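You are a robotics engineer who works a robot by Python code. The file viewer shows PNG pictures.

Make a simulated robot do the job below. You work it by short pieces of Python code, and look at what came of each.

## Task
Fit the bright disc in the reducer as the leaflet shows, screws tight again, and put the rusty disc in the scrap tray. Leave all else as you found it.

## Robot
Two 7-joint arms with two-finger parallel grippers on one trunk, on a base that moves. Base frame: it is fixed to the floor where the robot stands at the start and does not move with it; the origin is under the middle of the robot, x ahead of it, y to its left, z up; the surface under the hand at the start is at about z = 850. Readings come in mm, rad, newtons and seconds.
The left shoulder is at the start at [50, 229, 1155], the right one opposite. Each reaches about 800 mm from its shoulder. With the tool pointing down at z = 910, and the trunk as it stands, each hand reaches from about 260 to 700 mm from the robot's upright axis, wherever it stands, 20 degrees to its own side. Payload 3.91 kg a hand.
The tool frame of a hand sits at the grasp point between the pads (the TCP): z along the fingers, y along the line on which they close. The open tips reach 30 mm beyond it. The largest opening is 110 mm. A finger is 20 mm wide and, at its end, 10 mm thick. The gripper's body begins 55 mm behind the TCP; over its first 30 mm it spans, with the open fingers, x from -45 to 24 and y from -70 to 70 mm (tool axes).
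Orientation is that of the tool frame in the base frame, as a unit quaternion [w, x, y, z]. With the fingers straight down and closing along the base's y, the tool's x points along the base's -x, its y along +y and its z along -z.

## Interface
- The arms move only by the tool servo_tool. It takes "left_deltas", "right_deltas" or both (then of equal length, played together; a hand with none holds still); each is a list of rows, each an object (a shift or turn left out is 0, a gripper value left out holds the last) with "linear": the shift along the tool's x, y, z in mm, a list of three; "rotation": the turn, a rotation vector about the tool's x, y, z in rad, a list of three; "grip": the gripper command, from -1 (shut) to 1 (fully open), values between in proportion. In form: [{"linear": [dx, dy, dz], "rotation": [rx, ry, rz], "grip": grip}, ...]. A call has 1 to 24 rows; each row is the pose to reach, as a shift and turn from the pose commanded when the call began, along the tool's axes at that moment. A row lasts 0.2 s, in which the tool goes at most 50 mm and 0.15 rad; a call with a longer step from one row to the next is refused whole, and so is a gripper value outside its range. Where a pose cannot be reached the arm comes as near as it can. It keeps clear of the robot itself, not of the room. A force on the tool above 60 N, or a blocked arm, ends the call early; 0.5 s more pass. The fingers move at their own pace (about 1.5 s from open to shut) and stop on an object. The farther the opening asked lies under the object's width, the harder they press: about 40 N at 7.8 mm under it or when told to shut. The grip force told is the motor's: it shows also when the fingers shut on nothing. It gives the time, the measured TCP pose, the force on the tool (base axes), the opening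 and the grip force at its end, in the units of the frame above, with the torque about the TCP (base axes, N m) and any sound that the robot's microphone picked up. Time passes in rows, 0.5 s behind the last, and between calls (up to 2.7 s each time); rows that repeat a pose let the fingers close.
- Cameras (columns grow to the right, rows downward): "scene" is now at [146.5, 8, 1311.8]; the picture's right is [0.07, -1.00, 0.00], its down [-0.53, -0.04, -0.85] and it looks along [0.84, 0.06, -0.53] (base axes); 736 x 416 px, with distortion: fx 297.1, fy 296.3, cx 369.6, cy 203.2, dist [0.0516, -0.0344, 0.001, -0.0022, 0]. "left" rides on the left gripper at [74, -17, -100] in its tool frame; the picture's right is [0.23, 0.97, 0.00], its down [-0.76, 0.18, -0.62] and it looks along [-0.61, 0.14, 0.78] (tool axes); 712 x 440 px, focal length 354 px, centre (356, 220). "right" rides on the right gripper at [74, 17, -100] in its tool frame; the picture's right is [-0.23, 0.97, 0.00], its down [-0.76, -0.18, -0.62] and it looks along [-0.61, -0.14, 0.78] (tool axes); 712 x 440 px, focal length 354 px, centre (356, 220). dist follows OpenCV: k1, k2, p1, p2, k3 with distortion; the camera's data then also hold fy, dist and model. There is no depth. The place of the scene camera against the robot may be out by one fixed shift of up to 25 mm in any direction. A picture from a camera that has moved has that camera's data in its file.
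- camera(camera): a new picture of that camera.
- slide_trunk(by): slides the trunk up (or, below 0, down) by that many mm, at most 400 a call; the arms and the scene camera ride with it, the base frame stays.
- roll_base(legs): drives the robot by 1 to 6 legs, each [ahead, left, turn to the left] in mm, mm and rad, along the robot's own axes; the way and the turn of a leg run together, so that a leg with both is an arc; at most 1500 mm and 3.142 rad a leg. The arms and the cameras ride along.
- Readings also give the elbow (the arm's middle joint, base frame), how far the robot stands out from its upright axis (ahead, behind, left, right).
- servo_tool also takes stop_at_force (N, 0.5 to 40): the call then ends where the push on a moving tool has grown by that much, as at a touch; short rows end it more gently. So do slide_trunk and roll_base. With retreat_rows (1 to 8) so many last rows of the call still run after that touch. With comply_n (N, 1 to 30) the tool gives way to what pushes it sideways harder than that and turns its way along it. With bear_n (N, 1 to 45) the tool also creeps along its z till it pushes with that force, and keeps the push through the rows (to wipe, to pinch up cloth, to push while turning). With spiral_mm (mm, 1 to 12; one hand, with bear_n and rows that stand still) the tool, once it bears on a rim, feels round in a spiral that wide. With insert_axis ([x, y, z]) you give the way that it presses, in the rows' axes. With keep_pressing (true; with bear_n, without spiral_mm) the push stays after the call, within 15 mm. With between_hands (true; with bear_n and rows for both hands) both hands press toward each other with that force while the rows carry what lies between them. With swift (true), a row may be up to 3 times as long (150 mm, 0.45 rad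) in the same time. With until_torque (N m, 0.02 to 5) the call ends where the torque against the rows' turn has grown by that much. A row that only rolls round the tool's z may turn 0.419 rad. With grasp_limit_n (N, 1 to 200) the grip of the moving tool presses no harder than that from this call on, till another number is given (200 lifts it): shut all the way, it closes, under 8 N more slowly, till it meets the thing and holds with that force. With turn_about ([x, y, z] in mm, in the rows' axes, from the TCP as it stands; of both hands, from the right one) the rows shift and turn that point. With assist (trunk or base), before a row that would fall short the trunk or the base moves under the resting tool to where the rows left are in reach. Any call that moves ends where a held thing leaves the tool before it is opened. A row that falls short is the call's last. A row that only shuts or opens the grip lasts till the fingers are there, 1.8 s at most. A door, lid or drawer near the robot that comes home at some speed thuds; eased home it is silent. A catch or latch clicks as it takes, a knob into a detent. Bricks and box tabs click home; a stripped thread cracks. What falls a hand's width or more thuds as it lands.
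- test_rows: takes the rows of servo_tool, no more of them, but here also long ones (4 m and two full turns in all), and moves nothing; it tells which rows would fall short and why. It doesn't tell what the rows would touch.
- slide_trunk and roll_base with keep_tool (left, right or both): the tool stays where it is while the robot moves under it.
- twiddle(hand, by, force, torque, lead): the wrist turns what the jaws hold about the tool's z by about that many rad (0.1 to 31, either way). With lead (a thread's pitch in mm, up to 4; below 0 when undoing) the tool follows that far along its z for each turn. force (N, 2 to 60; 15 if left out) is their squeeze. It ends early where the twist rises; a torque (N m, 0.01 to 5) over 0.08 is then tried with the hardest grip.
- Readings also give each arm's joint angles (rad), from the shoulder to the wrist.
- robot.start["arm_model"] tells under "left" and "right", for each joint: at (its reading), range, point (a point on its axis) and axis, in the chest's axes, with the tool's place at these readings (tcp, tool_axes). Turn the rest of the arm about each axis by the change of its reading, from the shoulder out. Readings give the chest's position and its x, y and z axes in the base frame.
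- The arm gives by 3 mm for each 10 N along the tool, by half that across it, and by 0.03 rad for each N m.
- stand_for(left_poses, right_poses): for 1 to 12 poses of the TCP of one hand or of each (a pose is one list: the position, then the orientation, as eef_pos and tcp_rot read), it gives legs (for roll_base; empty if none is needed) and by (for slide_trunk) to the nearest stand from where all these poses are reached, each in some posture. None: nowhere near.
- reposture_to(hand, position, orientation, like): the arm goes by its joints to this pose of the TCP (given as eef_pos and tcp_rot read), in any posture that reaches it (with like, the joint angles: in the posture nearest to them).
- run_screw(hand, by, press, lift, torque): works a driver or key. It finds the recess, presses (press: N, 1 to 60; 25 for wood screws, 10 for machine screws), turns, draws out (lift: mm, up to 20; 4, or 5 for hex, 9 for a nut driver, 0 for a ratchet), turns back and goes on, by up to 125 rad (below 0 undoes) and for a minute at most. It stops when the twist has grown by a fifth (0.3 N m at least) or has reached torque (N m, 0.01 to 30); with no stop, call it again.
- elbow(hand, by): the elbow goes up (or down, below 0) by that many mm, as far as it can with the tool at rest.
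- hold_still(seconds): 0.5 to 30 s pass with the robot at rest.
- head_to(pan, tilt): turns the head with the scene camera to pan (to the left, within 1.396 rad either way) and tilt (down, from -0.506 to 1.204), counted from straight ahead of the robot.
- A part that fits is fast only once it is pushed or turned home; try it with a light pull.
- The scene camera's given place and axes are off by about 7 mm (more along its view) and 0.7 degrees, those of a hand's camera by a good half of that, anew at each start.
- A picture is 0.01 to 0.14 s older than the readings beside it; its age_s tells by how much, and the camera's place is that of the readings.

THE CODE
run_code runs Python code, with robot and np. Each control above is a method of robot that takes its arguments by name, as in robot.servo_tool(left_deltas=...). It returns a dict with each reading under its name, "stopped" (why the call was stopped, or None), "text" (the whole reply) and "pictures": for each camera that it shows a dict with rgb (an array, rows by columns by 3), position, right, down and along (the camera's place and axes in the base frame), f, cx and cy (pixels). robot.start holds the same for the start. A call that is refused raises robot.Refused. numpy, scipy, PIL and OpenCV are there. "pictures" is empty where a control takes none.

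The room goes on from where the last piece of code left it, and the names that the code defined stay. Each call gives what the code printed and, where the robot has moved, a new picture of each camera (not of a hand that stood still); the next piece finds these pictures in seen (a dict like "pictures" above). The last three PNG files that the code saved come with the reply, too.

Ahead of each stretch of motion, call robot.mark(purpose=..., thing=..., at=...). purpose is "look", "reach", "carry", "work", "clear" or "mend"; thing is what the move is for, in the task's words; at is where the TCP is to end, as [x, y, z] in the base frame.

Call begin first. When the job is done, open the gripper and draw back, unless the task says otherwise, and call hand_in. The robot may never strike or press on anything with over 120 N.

Request:
begin()

```text
The code runs in /workdir/runs/start0.
t: 0.0
left_eef_pos: [398.1, 279.9, 1082.7]
left_tcp_rot: [-0.001, 0.0, 1.0, 0.0]
left_force: [0.2, -0.3, -0.3]
left_moment: [0.01, -0.01, 0.01]
left_width: 110.0
left_gripper_force: 0.1
left_joint angles: [-0.508, 2.257, 0.625, 1.972, 2.121, -1.354, 0.721]
left_elbow: [164.5, 459.9, 1326.6]
right_eef_pos: [398.5, -118.5, 1146.2]
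right_tcp_rot: [0.0, 0.0, 1.0, 0.0]
right_force: [0.2, 1.1, -0.7]
right_moment: [0.01, -0.01, 0.01]
right_width: 109.8
right_gripper_force: 0.0
right_joint angles: [1.815, 0.583, -1.278, 1.808, -1.253, 1.927, -1.827]
right_elbow: [309.1, -384.7, 1227.0]
trunk travel left (down, up): [-375.0, 128.0]
robot x, y, heading: [-1.0, -1.3, -0.001]
stands out: [445.0, 295.0, 536.0, 449.0]
chest position: [-0.9, 0.4, 1155.2]
chest axes: [[1.0, 0.0, 0.0], [0.0, 1.0, 0.0], [0.0, 0.0, 1.0]]
head pan, tilt: [0.068, 0.562]
at 0 s; pictures: scene, right, left
```

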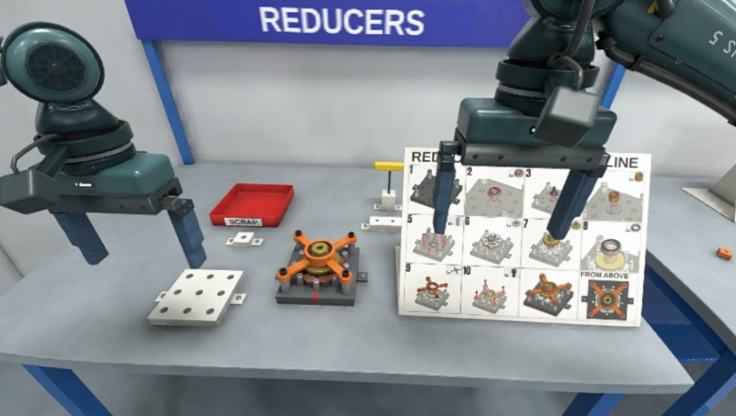

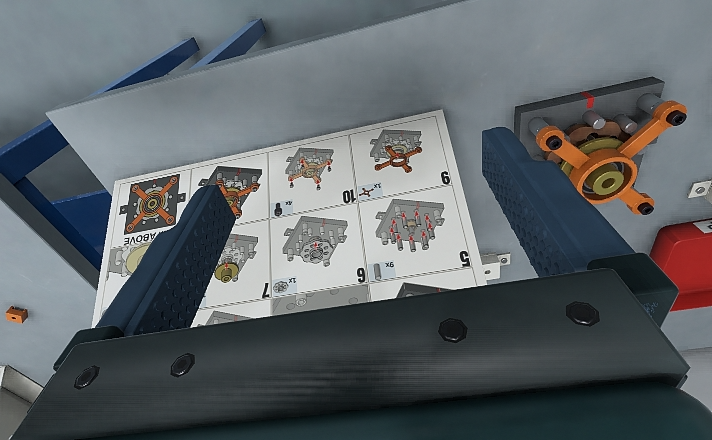

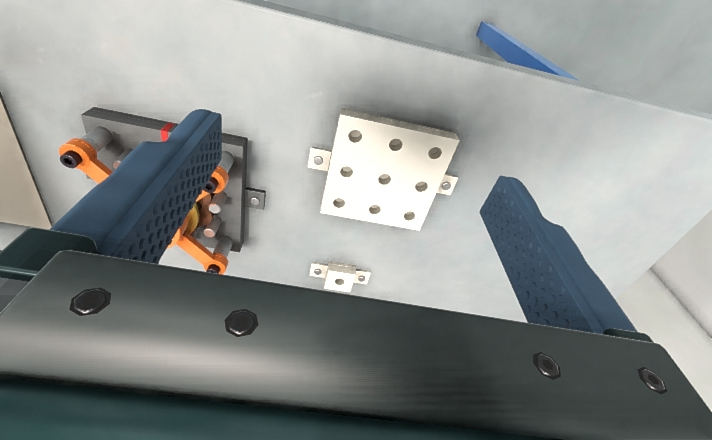

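```python
from PIL import Image
import cv2, os
print(os.getcwd())
print(robot.start.keys())
P=robot.start['pictures']
for k,v in P.items():
    print(k,{a:(b if a!='rgb' else b.shape) for a,b in v.items()})
def crop(p,box,s,name):
    im=Image.fromarray(p['rgb']).crop(box)
    im=im.resize((int(im.width*s),int(im.height*s)),Image.LANCZOS); im.save(name); return im
crop(P['scene'],(380,130,670,340),5,'a.png')
crop(P['scene'],(130,140,430,340),5,'b.png')
crop(P['right'],(80,80,500,340),4,'c.png')
print(robot.start['arm_model'])
```

```text
/workdir/runs/start0
dict_keys(['stopped', 'text', 't', 'left_eef_pos', 'left_tcp_rot', 'left_force', 'left_moment', 'left_width', 'left_gripper_force', 'left_joint angles', 'left_elbow', 'right_eef_pos', 'right_tcp_rot', 'right_force', 'right_moment', 'right_width', 'right_gripper_force', 'right_joint angles', 'right_elbow', 'trunk travel left (down, up)', 'robot x, y, heading', 'stands out', 'chest position', 'chest axes', 'head pan, tilt', 'pictures', 'arm_model'])
scene {'position': array([ 146.5,    8. , 1311.8]), 'right': array([ 0.0682, -0.9977,  0.    ]), 'down': array([-0.5315, -0.0363, -0.8462]), 'along': array([ 0.8443,  0.0577, -0.5328]), 'f': 297.1, 'cx': 369.6, 'cy': 203.2, 'fy': 296.3, 'dist': array([ 0.0516, -0.0344,  0.001 , -0.0022,  0.    ]), 'model': 'radial', 'age_s': 0.029, 'rgb': (416, 736, 3)}
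right {'position': array([ 325.3, -101.3, 1245.7]), 'right': array([2.266e-01, 9.740e-01, 1.000e-04]), 'down': array([ 0.7625, -0.1775,  0.6221]), 'along': array([ 0.6059, -0.1409, -0.783 ]), 'f': 354.3, 'cx': 356.0, 'cy': 220.0, 'age_s': 0.05, 'rgb': (440, 712, 3)}
left {'position': array([ 323. ,  262.5, 1183. ]), 'right': array([-0.229 ,  0.9734,  0.0015]), 'down': array([0.7615, 0.1782, 0.6232]), 'along': array([ 0.6064,  0.1438, -0.7821]), 'f': 354.3, 'cx': 356.0, 'cy': 220.0, 'age_s': 0.047, 'rgb': (440, 712, 3)}
{'left': {'at': [-0.50719, 2.25706, 0.62553, 1.9724, 2.1204, -1.35438, 0.721], 'range': [[-1.15192, 2.96706], [-0.40143, 2.56563], [-2.56563, 2.56563], [0.03491, 2.51327], [-2.86234, 2.86234], [-2.00713, 2.00713], [-3.00197, 3.00197]], 'point': [[50.0, 164.6, 0.0], [50.0, 229.0, 0.0], [78.6, 300.9, 51.5], [164.0, 461.4, 171.8], [247.4, 410.9, 161.4], [397.3, 279.6, 117.6], [397.3, 279.6, 62.6]], 'axis': [[0.0, -1.0, 0.0], [0.8741, 0.0, -0.4858], [-0.3078, -0.7736, -0.5539], [0.2072, 0.5137, -0.8326], [-0.7344, 0.6439, 0.2145], [-0.6593, -0.7519, -0.0006], [-0.0005, -0.0003, 1.0]], 'slides': [False, False, False, False, False, False, False], 'tcp': [397.4, 279.6, -72.4], 'tool_axes': [[-1.0, -0.0011, -0.0005], [-0.0011, 1.0, 0.0003], [0.0005, 0.0003, -1.0]]}, 'right': {'at': [1.81602, 0.58259, -1.27828, 1.80799, -1.25315, 1.92684, -1.82806], 'range': [[-1.15192, 2.96706], [-0.40143, 2.56563], [-2.56563, 2.56563], [0.03491, 2.51327], [-2.86234, 2.86234], [-2.00713, 2.00713], [-3.00197, 3.00197]], 'point': [[50.0, -164.6, 0.0], [50.0, -229.0, 0.0], [125.3, -280.2, 18.9], [309.9, -383.6, 71.0], [350.6, -303.5, 110.3], [399.3, -118.6, 181.4], [399.3, -118.6, 126.4]], 'axis': [[0.0, -1.0, 0.0], [0.2428, 0.0, -0.9701], [0.8101, -0.5502, 0.2027], [-0.3863, -0.2408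, 0.8904], [0.2384, 0.9065, 0.3485], [-0.9671, 0.2543, 0.0], [0.0, -0.0001, -1.0]], 'slides': [False, False, False, False, False, False, False], 'tcp': [399.3, -118.6, -8.6], 'tool_axes': [[-1.0, -0.0001, 0.0], [-0.0001, 1.0, -0.0001], [0.0, -0.0001, -1.0]]}}
at 0 s; pictures: a.png, b.png, c.png
```

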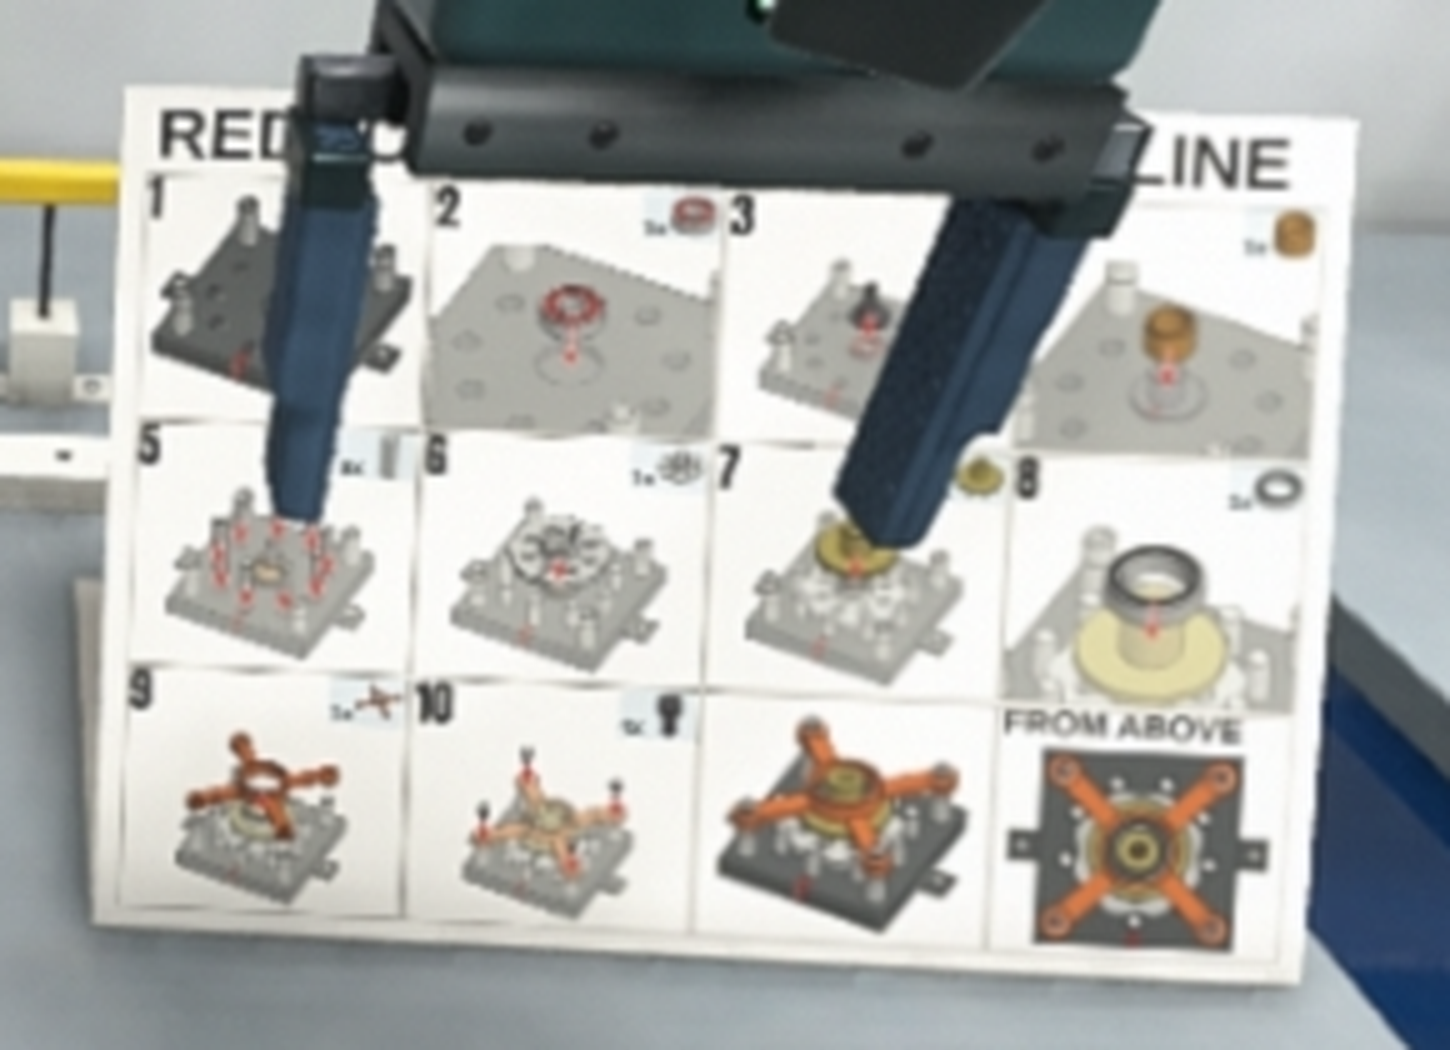

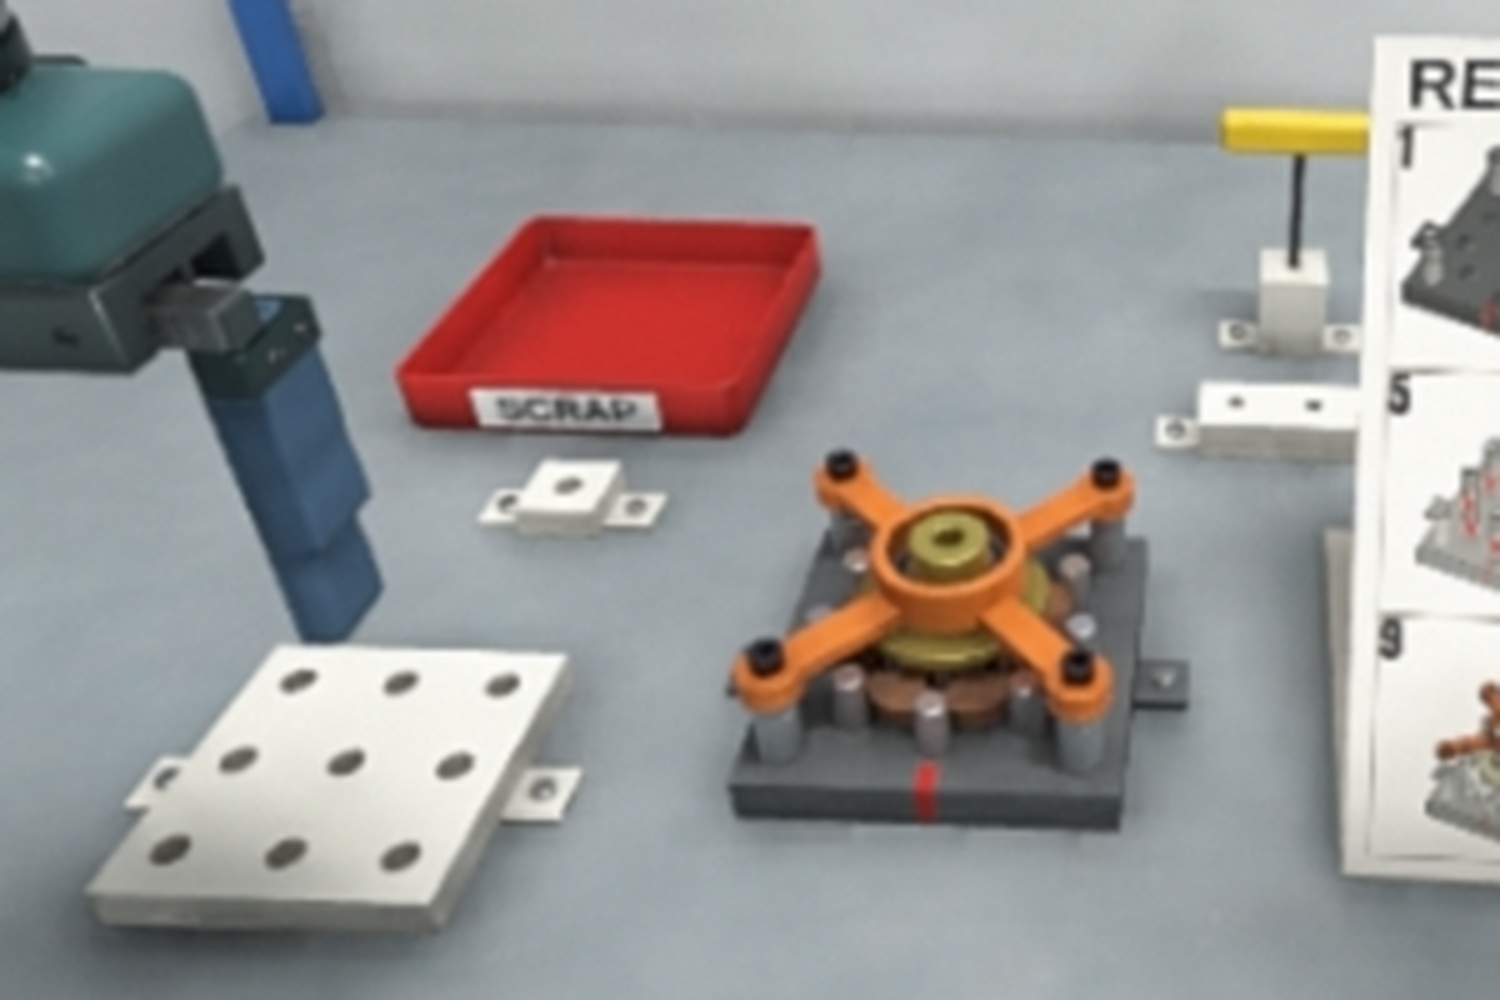

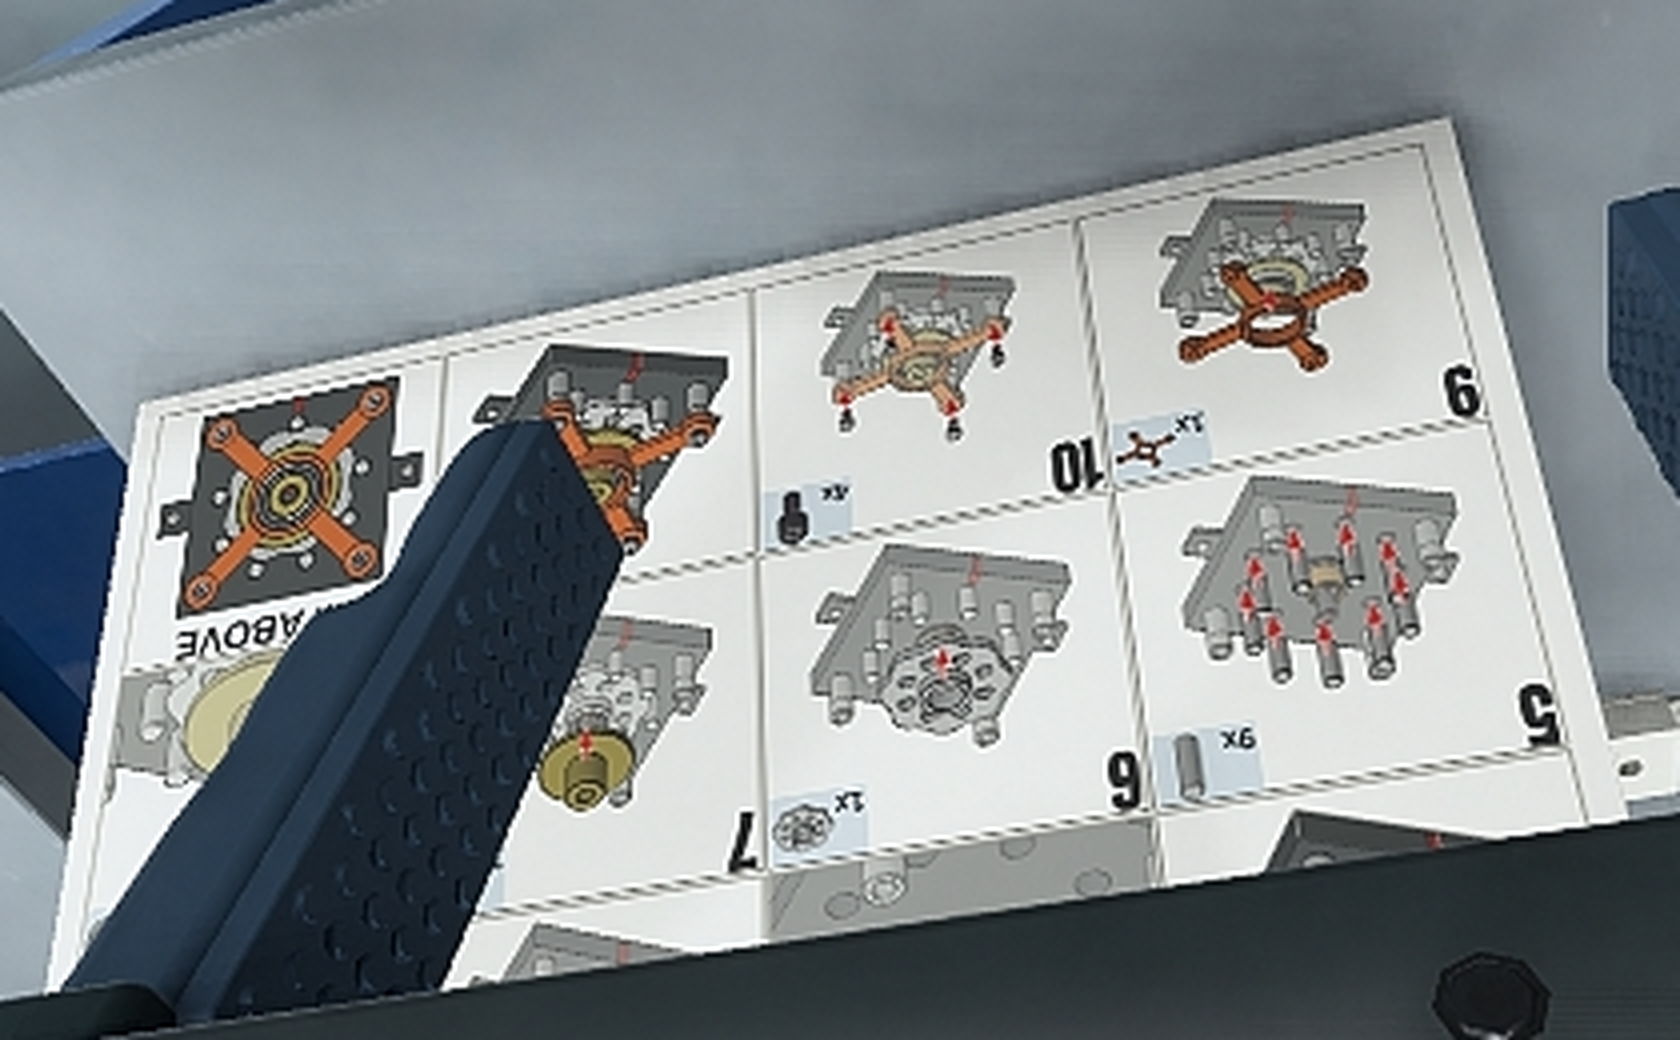

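```python
from scipy.spatial.transform import Rotation as Rot
np.set_printoptions(precision=2,suppress=True,linewidth=150)
def ray(p,u,v):
    if 'dist' in p and p.get('dist') is not None:
        K=np.array([[p['f'],0,p['cx']],[0,p.get('fy',p['f']),p['cy']],[0,0,1]])
        x,y=cv2.undistortPoints(np.array([[[u,v]]],float),K,np.array(p['dist'],float))[0,0]
    else:
        x=(u-p['cx'])/p['f']; y=(v-p['cy'])/p['f']
    d=x*np.array(p['right'])+y*np.array(p['down'])+np.array(p['along'])
    return np.array(p['position'],float),d/np.linalg.norm(d)
def onz(p,u,v,z):
    o,d=ray(p,u,v); return o+d*(z-o[2])/d[2]
def proj(p,X):
    X=np.atleast_2d(np.array(X,float))-np.array(p['position'])
    c=np.stack([X@np.array(p['right']),X@np.array(p['down']),X@np.array(p['along'])],1)
    if 'dist' in p and p.get('dist') is not None:
        K=np.array([[p['f'],0,p['cx']],[0,p.get('fy',p['f']),p['cy']],[0,0,1]])
        return cv2.projectPoints(c,np.zeros(3),np.zeros(3),K,np.array(p['dist'],float))[0][:,0]
    return np.stack([p['cx']+p['f']*c[:,0]/c[:,2],p['cy']+p['f']*c[:,1]/c[:,2]],1)
def tri(obs):
    A=np.zeros((3,3));b=np.zeros(3)
    for p,u,v in obs:
        o,d=ray(p,u,v);M=np.eye(3)-np.outer(d,d);A+=M;b+=M@o
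    X=np.linalg.solve(A,b)
    return X,[np.round(proj(p,X)[0]-[u,v],1) for p,u,v in obs]
S0=P['scene'];R0=P['right'];L0=P['left']
for n,(u,v) in dict(base_fl=(276.5,303),base_fr=(354,305),leaf_bl=(398.5,314.5),leaf_br=(640,326.5),tray_fl=(212,225),tray_fr=(278,227),plate_fl=(149,325),plate_fr=(218,326),small=(244,246),bar=(370,231),keyblk=(389,210),tabfront=(300,368),back=(300,166)).items():
    print(n,onz(S0,u,v,850))
# screws
print('screws')
print(tri([(S0,283,270.5),(R0,676,117)]))
print(tri([(S0,345.6,272.5),(R0,554,143),(L0,70,159)]))
print(tri([(S0,298.4,232.5),(R0,646,208),(L0,213,269)]))
print('hub',tri([(S0,319.5,247.5),(R0,608,183)]))
print('leaf bl',tri([(S0,398.5,314.5),(R0,442.5,109.5)]))
print('leaf br',tri([(S0,640,326.5),(R0,115,180.5)]))
crop(R0,(490,50,712,290),5,'a.png')
crop(L0,(40,80,300,300),5,'b.png')
```

```text
base_fl [512.93 208.91 850.  ]
base_fr [517.17  62.58 850.  ]
leaf_bl [501.87 -20.59 850.  ]
leaf_br [ 507.98 -440.81  850.  ]
tray_fl [745.37 456.1  850.  ]
tray_fr [747.39 285.16 850.  ]
plate_fl [454.51 413.4  850.  ]
plate_fr [459.43 293.41 850.  ]
small [669.36 339.64 850.  ]
bar [745.92  47.93 850.  ]
keyblk [846.09   1.07 850.  ]
tabfront [395.94 131.89 850.  ]
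back [1114.44  326.9   850.  ]
screws
(array([550.22, 199.46, 888.65]), [array([1.7, 3.4]), array([6.2, 4.3])])
(array([524.5 ,  65.28, 919.97]), [array([6.4, 2.7]), array([10.5, -3.8]), array([3.9, 7. ])])
(array([637.59, 180.25, 916.44]), [array([6.2, 2.2]), array([10. , -2.5]), array([3.5, 4.8])])
hub (array([620.43, 144.07, 890.16]), [array([1.3, 2.7]), array([4.4, 3.7])])
leaf bl (array([512.32, -28.73, 827.55]), [array([3.6, 3.3]), array([6.5, 3.2])])
leaf br (array([ 472.04, -405.01,  900.86]), [array([ 7.2, -1.8]), array([ 9.4, -3.5])])
at 0 s; pictures: a.png, b.png
```

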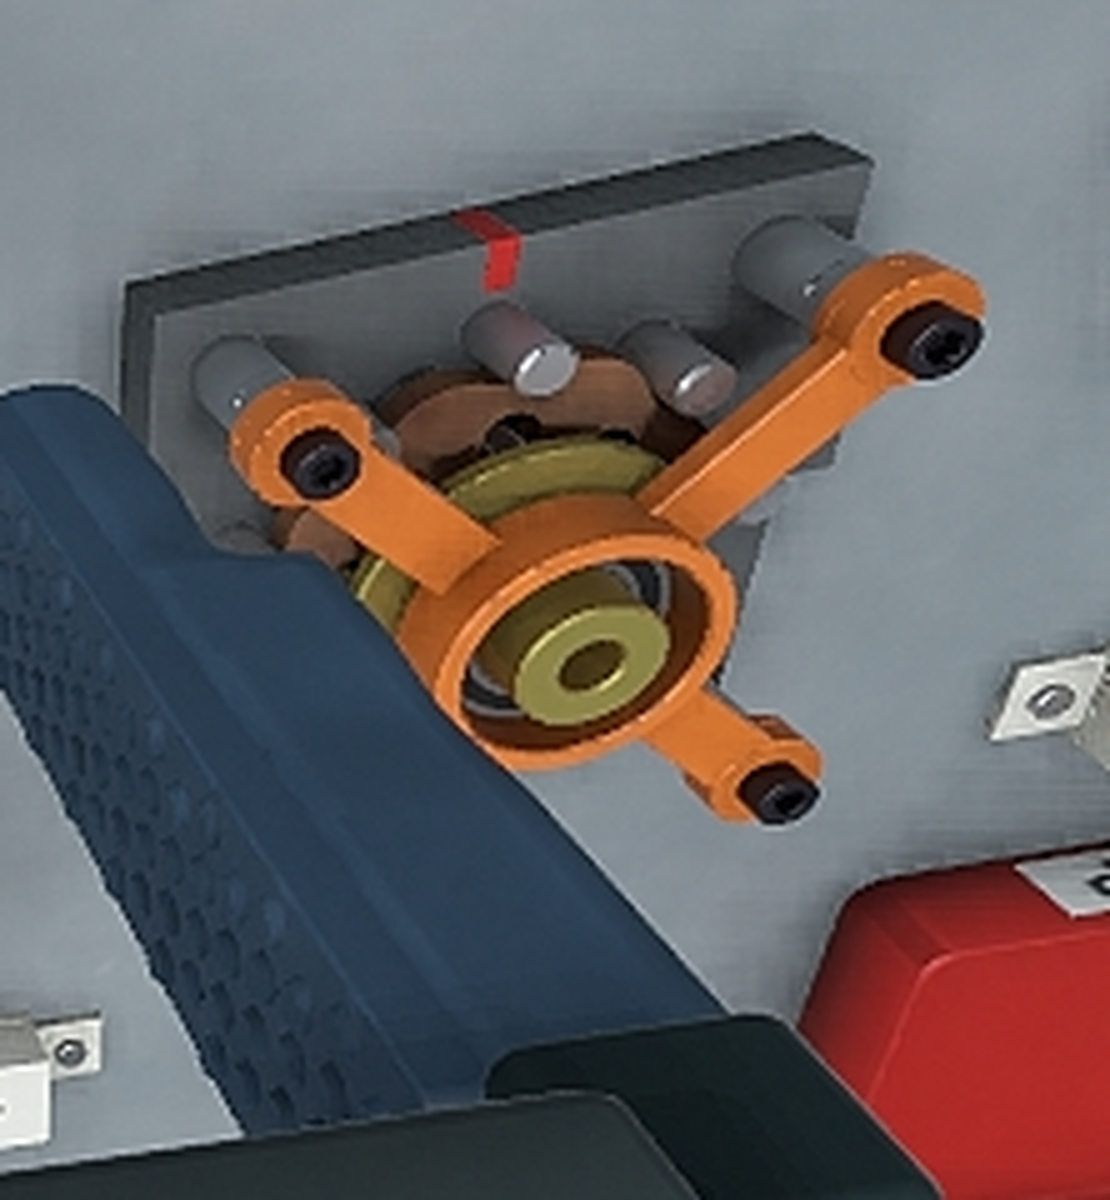

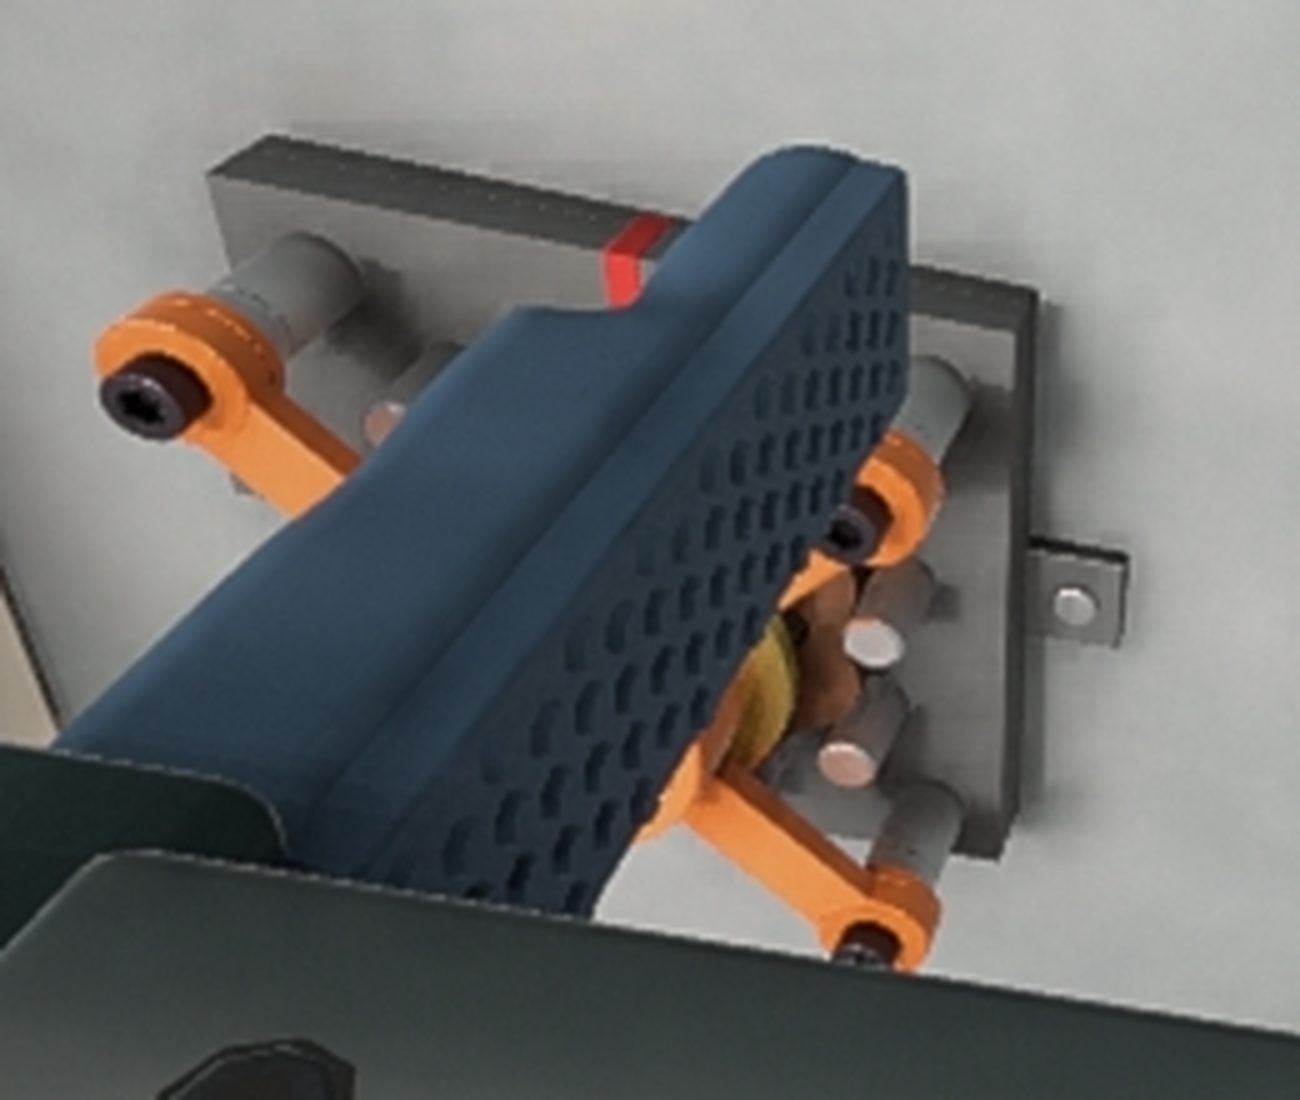

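```python
for (u,v),y in (((404.5,147.5),-21),((651.5,154),-441)):
    o,d=ray(S0,u,v)
    for z in (1000,1030,1060,1090,1120):
        print(z,onz(S0,u,v,z))
print('key top',[onz(S0,389,166,z) for z in (940,960,980,1000)])
r=robot.camera(camera='scene'); print(r['text'])
crop(r['pictures']['scene'],(560,130,736,340),6,'a.png')
crop(r['pictures']['scene'],(0,130,260,400),5,'b.png')
```

```text
1000 [ 940.39  -35.87 1000.  ]
1030 [ 864.01  -31.65 1030.  ]
1060 [ 787.62  -27.43 1060.  ]
1090 [ 711.24  -23.21 1090.  ]
1120 [ 634.85  -18.98 1120.  ]
1000 [ 935.55 -682.84 1000.  ]
1030 [ 859.63 -616.37 1030.  ]
1060 [ 783.71 -549.9  1060.  ]
1090 [ 707.79 -483.43 1090.  ]
1120 [ 631.87 -416.96 1120.  ]
key top [array([944.37,   5.47, 940.  ]), array([901.45,   5.6 , 960.  ]), array([858.53,   5.74, 980.  ]), array([ 815.61,    5.88, 1000.  ])]
taken
at 0 s; pictures: a.png, b.png
```

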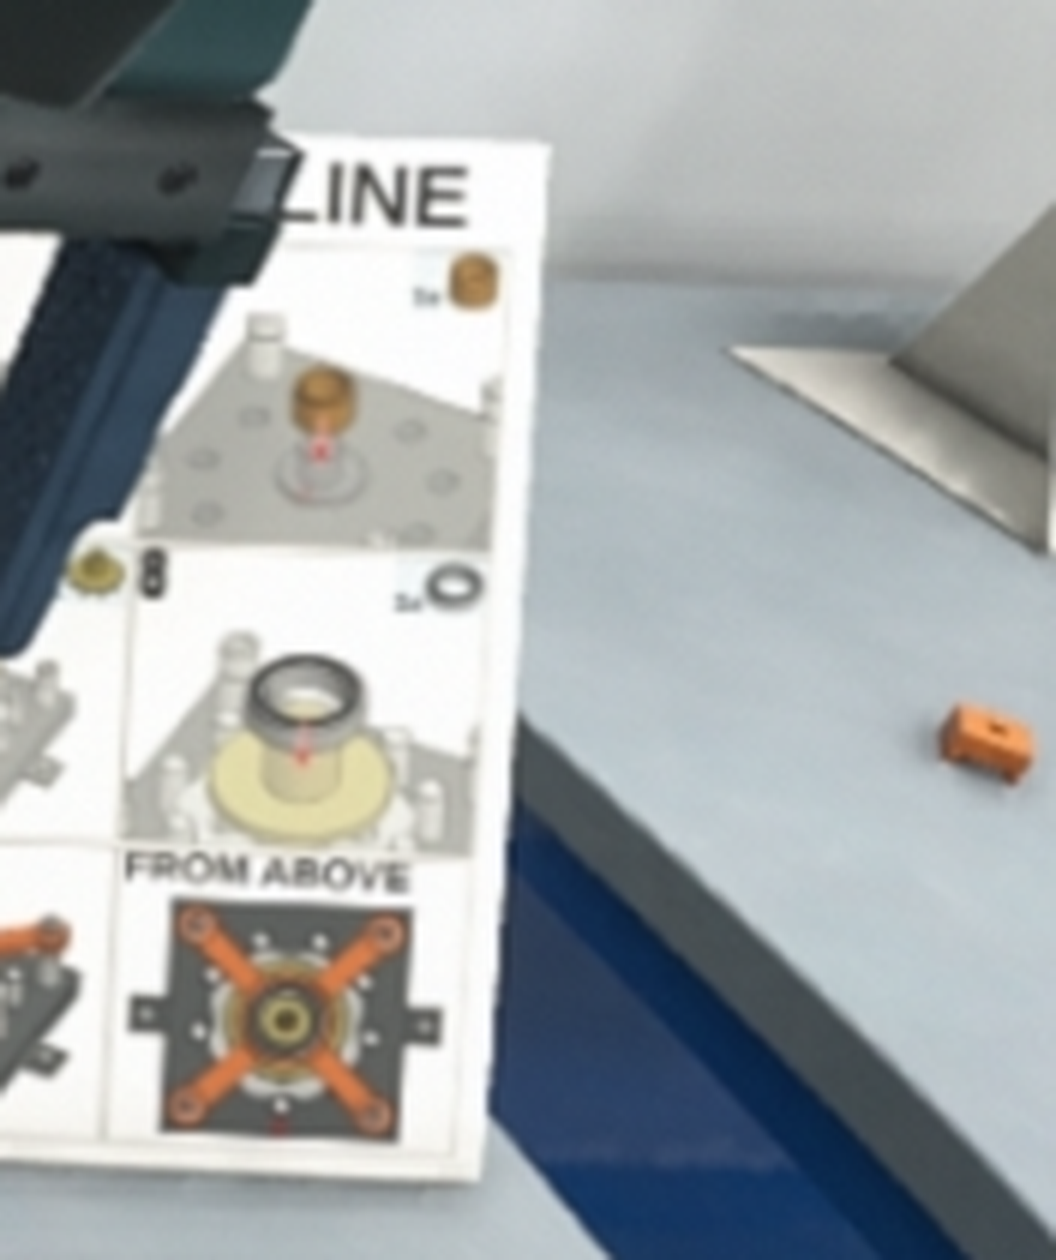

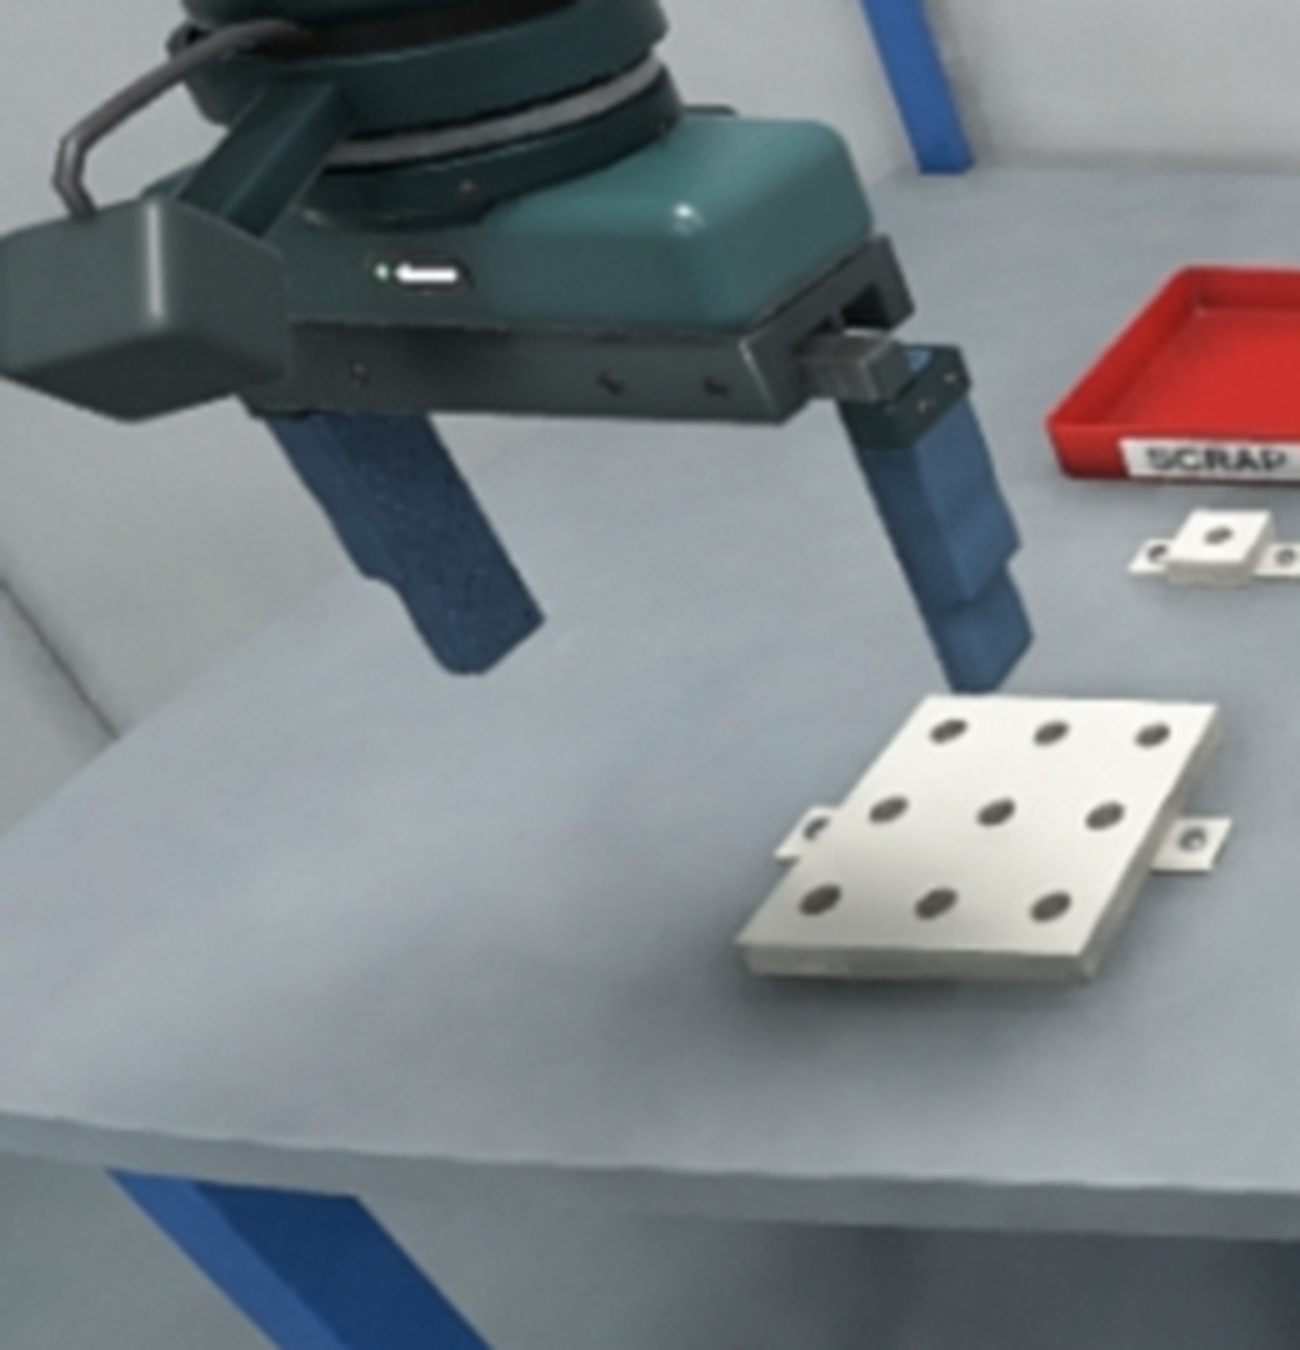

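```python
qd=[0,0,1,0]
def qyaw(a):
    # tool down, turned by a about base z
    R=Rot.from_euler('z',a)*Rot.from_quat([0,1,0,0])
    q=R.as_quat(); return [q[3],q[0],q[1],q[2]]
key=[846,0,980]; 
for name,poses in dict(key=[key+qyaw(np.pi/2)],key2=[key+qyaw(-np.pi/2)],red=[[530,70,1040]+qd,[640,190,1040]+qd,[585,135,890]+qd],allp=[key+qyaw(-np.pi/2),[530,70,1040]+qd,[640,190,1040]+qd,[585,135,890]+qd,[760,0,890]+qd],tray=[[800,370,890]+qd]).items():
    for h in ('left','right'):
        try:
            r=robot.stand_for(**{h+'_poses':poses}); print(name,h,r['text'])
        except Exception as e: print(name,h,e)
```

```text
key left legs: [[150.0, 0.0, 0.0], [0.0, 0.0, -1.047]]
by: 0.0
key right legs: [[150.0, 0.0, 0.0], [0.0, 0.0, 1.047]]
by: 0.0
key2 left legs: [[150.0, 0.0, 0.0], [0.0, 0.0, -1.047]]
by: 0.0
key2 right legs: [[150.0, 0.0, 0.0], [0.0, 0.0, 1.047]]
by: 0.0
red left legs: [[150.0, 0.0, 0.0]]
by: 0.0
red right legs: [[225.0, 150.0, 0.0]]
by: 0.0
allp left legs: [[225.0, -150.0, 0.0], [0.0, 0.0, -0.262]]
by: -100.0
allp right legs: [[225.0, 150.0, 0.0], [0.0, 0.0, 0.262]]
by: 0.0
tray left legs: [[225.0, 75.0, 0.0], [0.0, 0.0, -0.262]]
by: 0.0
tray right legs: [[150.0, 225.0, 0.0], [0.0, 0.0, 1.047]]
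by: 0.0
at 0 s; pictures: scene
```

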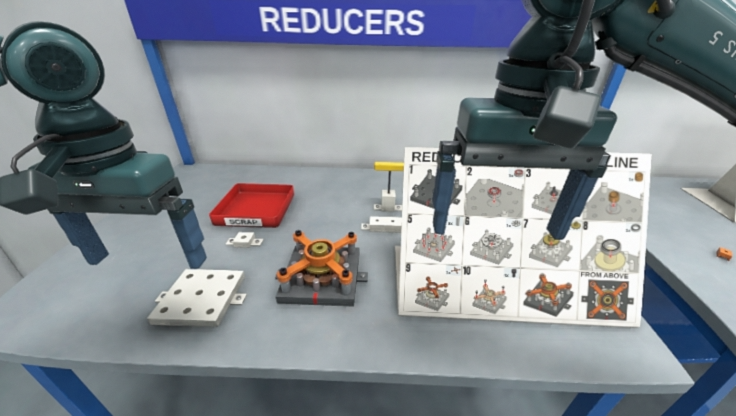

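```python
robot.mark(purpose='look',thing='room between base and bench',at=[398,280,1083])
r=robot.head_to(pan=0.0,tilt=1.2); print(r['text'])
```

```text
t: 1.4
left_eef_pos: [398.1, 279.9, 1082.7]
left_tcp_rot: [-0.001, 0.0, 1.0, 0.0]
left_force: [0.3, 0.3, -0.1]
left_moment: [-0.02, 0.01, 0.01]
left_width: 110.0
left_gripper_force: 0.0
left_joint angles: [-0.508, 2.257, 0.625, 1.972, 2.121, -1.354, 0.721]
left_elbow: [164.5, 459.9, 1326.6]
right_eef_pos: [398.5, -118.5, 1146.2]
right_tcp_rot: [0.0, 0.0, 1.0, 0.0]
right_force: [-0.4, -0.4, -0.7]
right_moment: [-0.03, 0.02, -0.03]
right_width: 109.8
right_gripper_force: 0.2
right_joint angles: [1.815, 0.583, -1.278, 1.808, -1.253, 1.927, -1.827]
right_elbow: [309.1, -384.7, 1227.0]
trunk travel left (down, up): [-375.0, 128.0]
robot x, y, heading: [-1.0, -1.3, -0.001]
stands out: [445.0, 295.0, 536.0, 449.0]
chest position: [-0.9, 0.4, 1155.2]
chest axes: [[1.0, 0.0, 0.0], [0.0, 1.0, 0.0], [0.0, 0.0, 1.0]]
head pan, tilt: [0.0, 1.199]
at 1 s; pictures: scene
```

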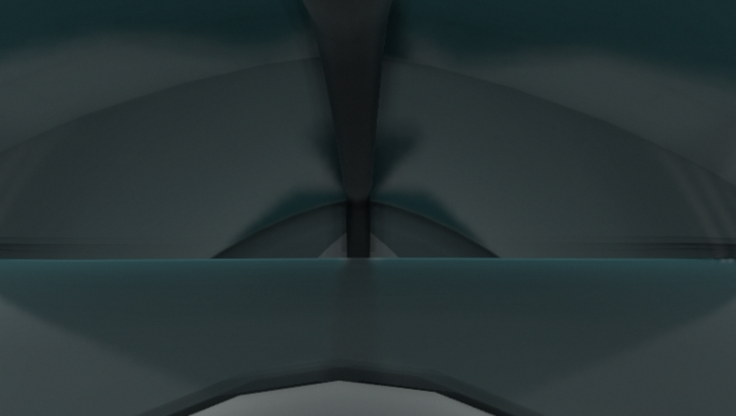

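```python
r=robot.head_to(pan=0.0,tilt=0.8); print(r['pictures'].keys())
p=robot.camera(camera='scene')['pictures']['scene']; print({a:b for a,b in p.items() if a!='rgb'})
```

```text
dict_keys([])
{'position': array([ 133. ,    0.1, 1285.4]), 'right': array([ 0., -1.,  0.]), 'down': array([-0.72, -0.  , -0.7 ]), 'along': array([ 0.7 ,  0.  , -0.72]), 'f': 297.1, 'cx': 369.6, 'cy': 203.2, 'fy': 296.3, 'dist': array([ 0.05, -0.03,  0.  , -0.  ,  0.  ]), 'model': 'radial', 'age_s': 0.028}
at 3 s; pictures: scene
```

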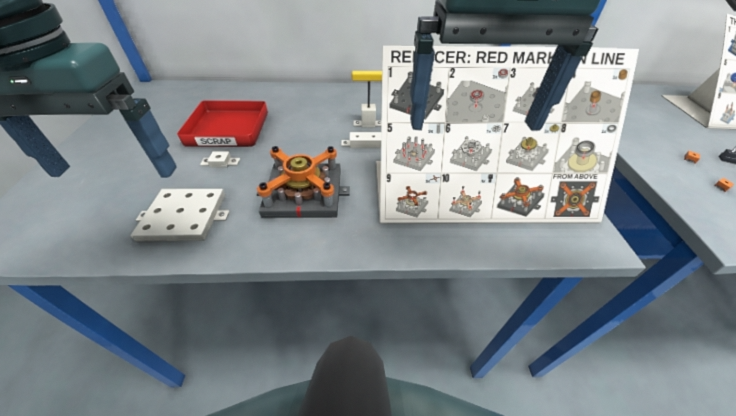

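```python
S1=p
print(onz(S1,175,387,0),onz(S1,478,378,0),onz(S1,535,377,0))
print(onz(S1,20,277,850),onz(S1,350,272,850),onz(S1,643,268,850))
for n,(u,v) in dict(base_fl=(260.5,217),base_fr=(338,217),leaf_bl=(380,223),leaf_br=(601,221),bar=(351,146),keyblk=(368,125)).items():
    print(n,onz(S1,u,v,850))
crop(S1,(370,35,650,230),5,'a.png')
crop(S1,(240,55,400,230),7,'b.png')
```

```text
[429.01 720.65   0.  ] [ 455.15 -412.41    0.  ] [ 459.7  -630.01    0.  ]
[388.1  569.96 850.  ] [396.19  32.77 850.  ] [ 406.07 -456.01  850.  ]
base_fl [518.62 211.83 850.  ]
base_fr [518.38  62.01 850.  ]
leaf_bl [502.99 -19.64 850.  ]
leaf_br [ 509.42 -441.07  850.  ]
bar [756.77  47.06 850.  ]
keyblk [855.47   4.77 850.  ]
at 3 s; pictures: a.png, b.png
```

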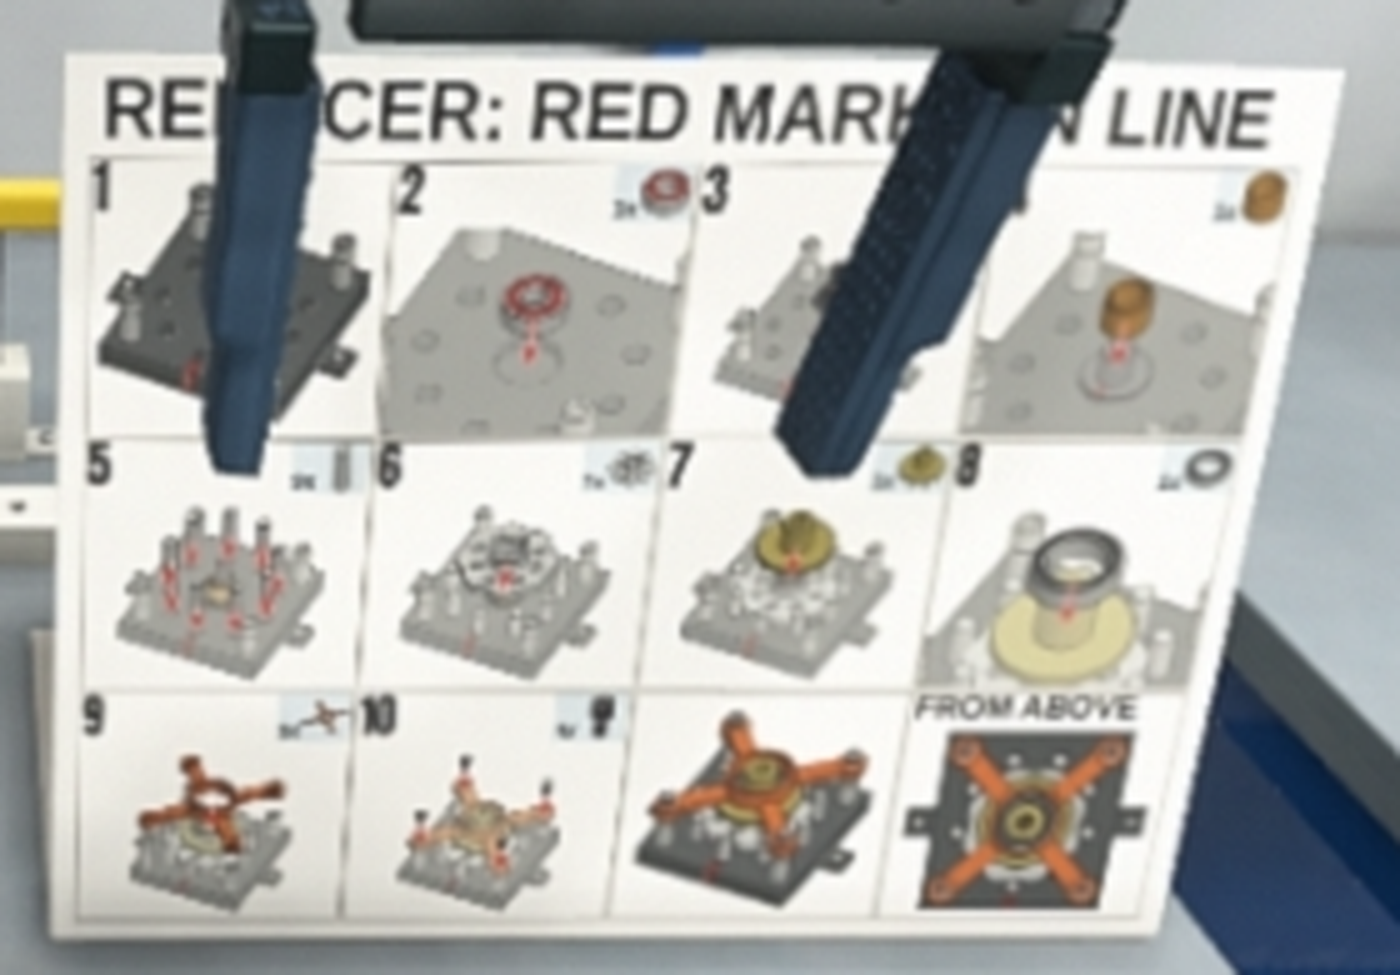

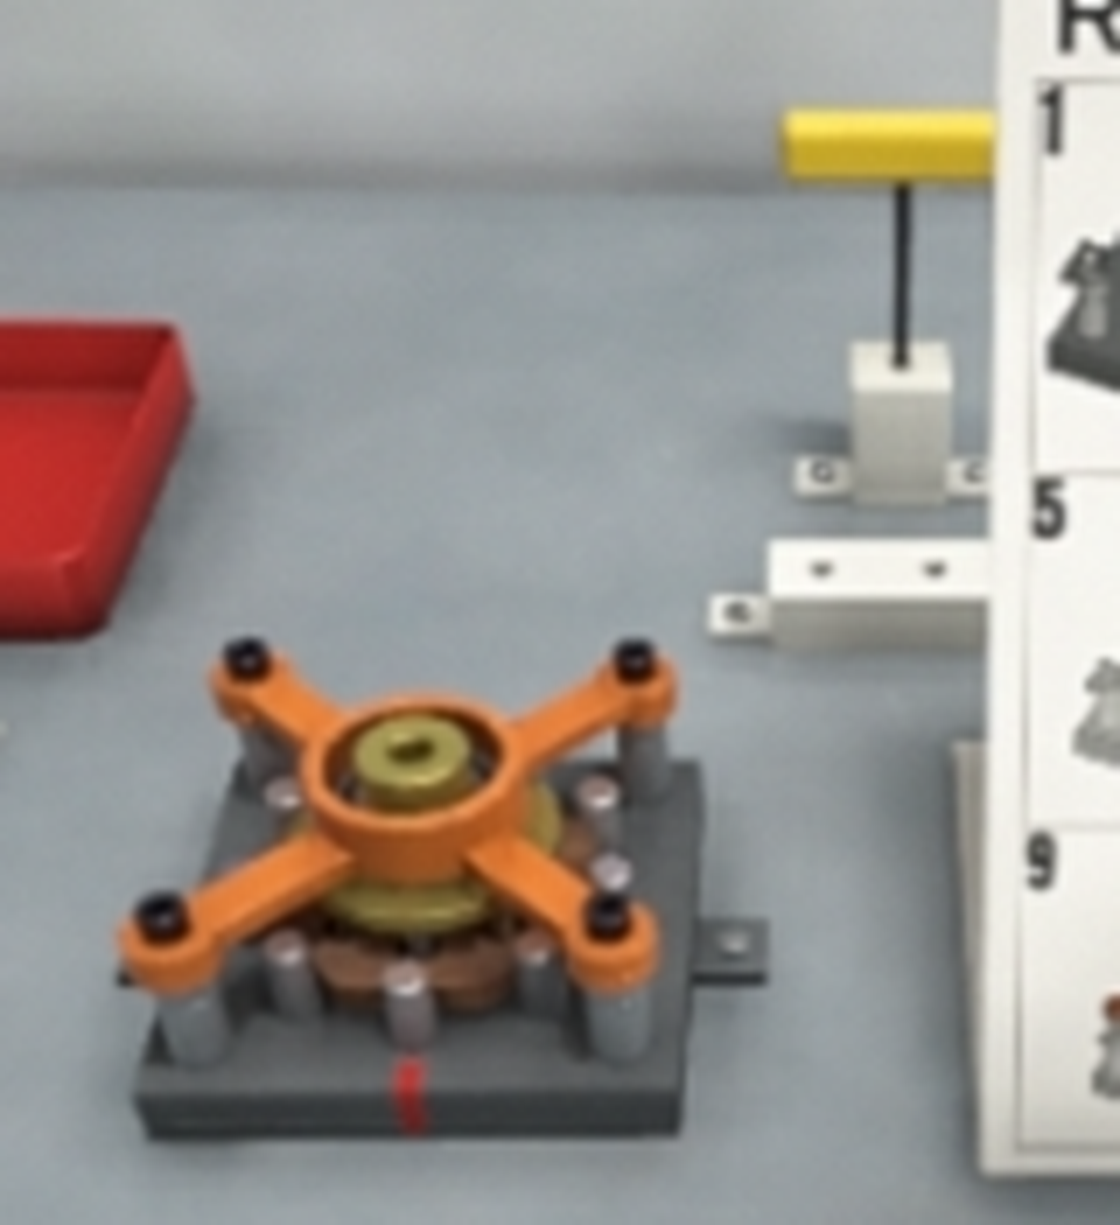

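```python
robot.mark(purpose='reach',thing='reducer',at=[578,112,1146])
r=robot.roll_base(legs=[[180,230,0]]); print(r['text'])
```

```text
t: 5.4
left_eef_pos: [576.7, 509.2, 1083.6]
left_tcp_rot: [-0.001, 0.001, 1.0, 0.0]
left_force: [1.0, -0.2, 0.4]
left_moment: [0.01, -0.02, 0.01]
left_width: 110.0
left_gripper_force: 0.0
left_joint angles: [-0.508, 2.257, 0.627, 1.972, 2.121, -1.354, 0.721]
left_elbow: [341.8, 691.3, 1327.0]
right_eef_pos: [578.4, 110.0, 1146.6]
right_tcp_rot: [0.0, 0.001, 1.0, 0.0]
right_force: [0.3, -0.1, -0.1]
right_moment: [0.01, 0.0, 0.02]
right_width: 109.8
right_gripper_force: 0.1
right_joint angles: [1.817, 0.583, -1.278, 1.808, -1.253, 1.927, -1.827]
right_elbow: [489.4, -155.4, 1225.6]
trunk travel left (down, up): [-375.0, 128.0]
robot x, y, heading: [180.3, 232.4, -0.003]
stands out: [445.0, 295.0, 536.0, 449.0]
chest position: [179.8, 230.3, 1153.4]
chest axes: [[1.0, -0.0023, 0.0004], [0.0023, 1.0, 0.0005], [-0.0004, -0.0005, 1.0]]
head pan, tilt: [0.0, 0.799]
at 5 s; pictures: scene, right, left
```

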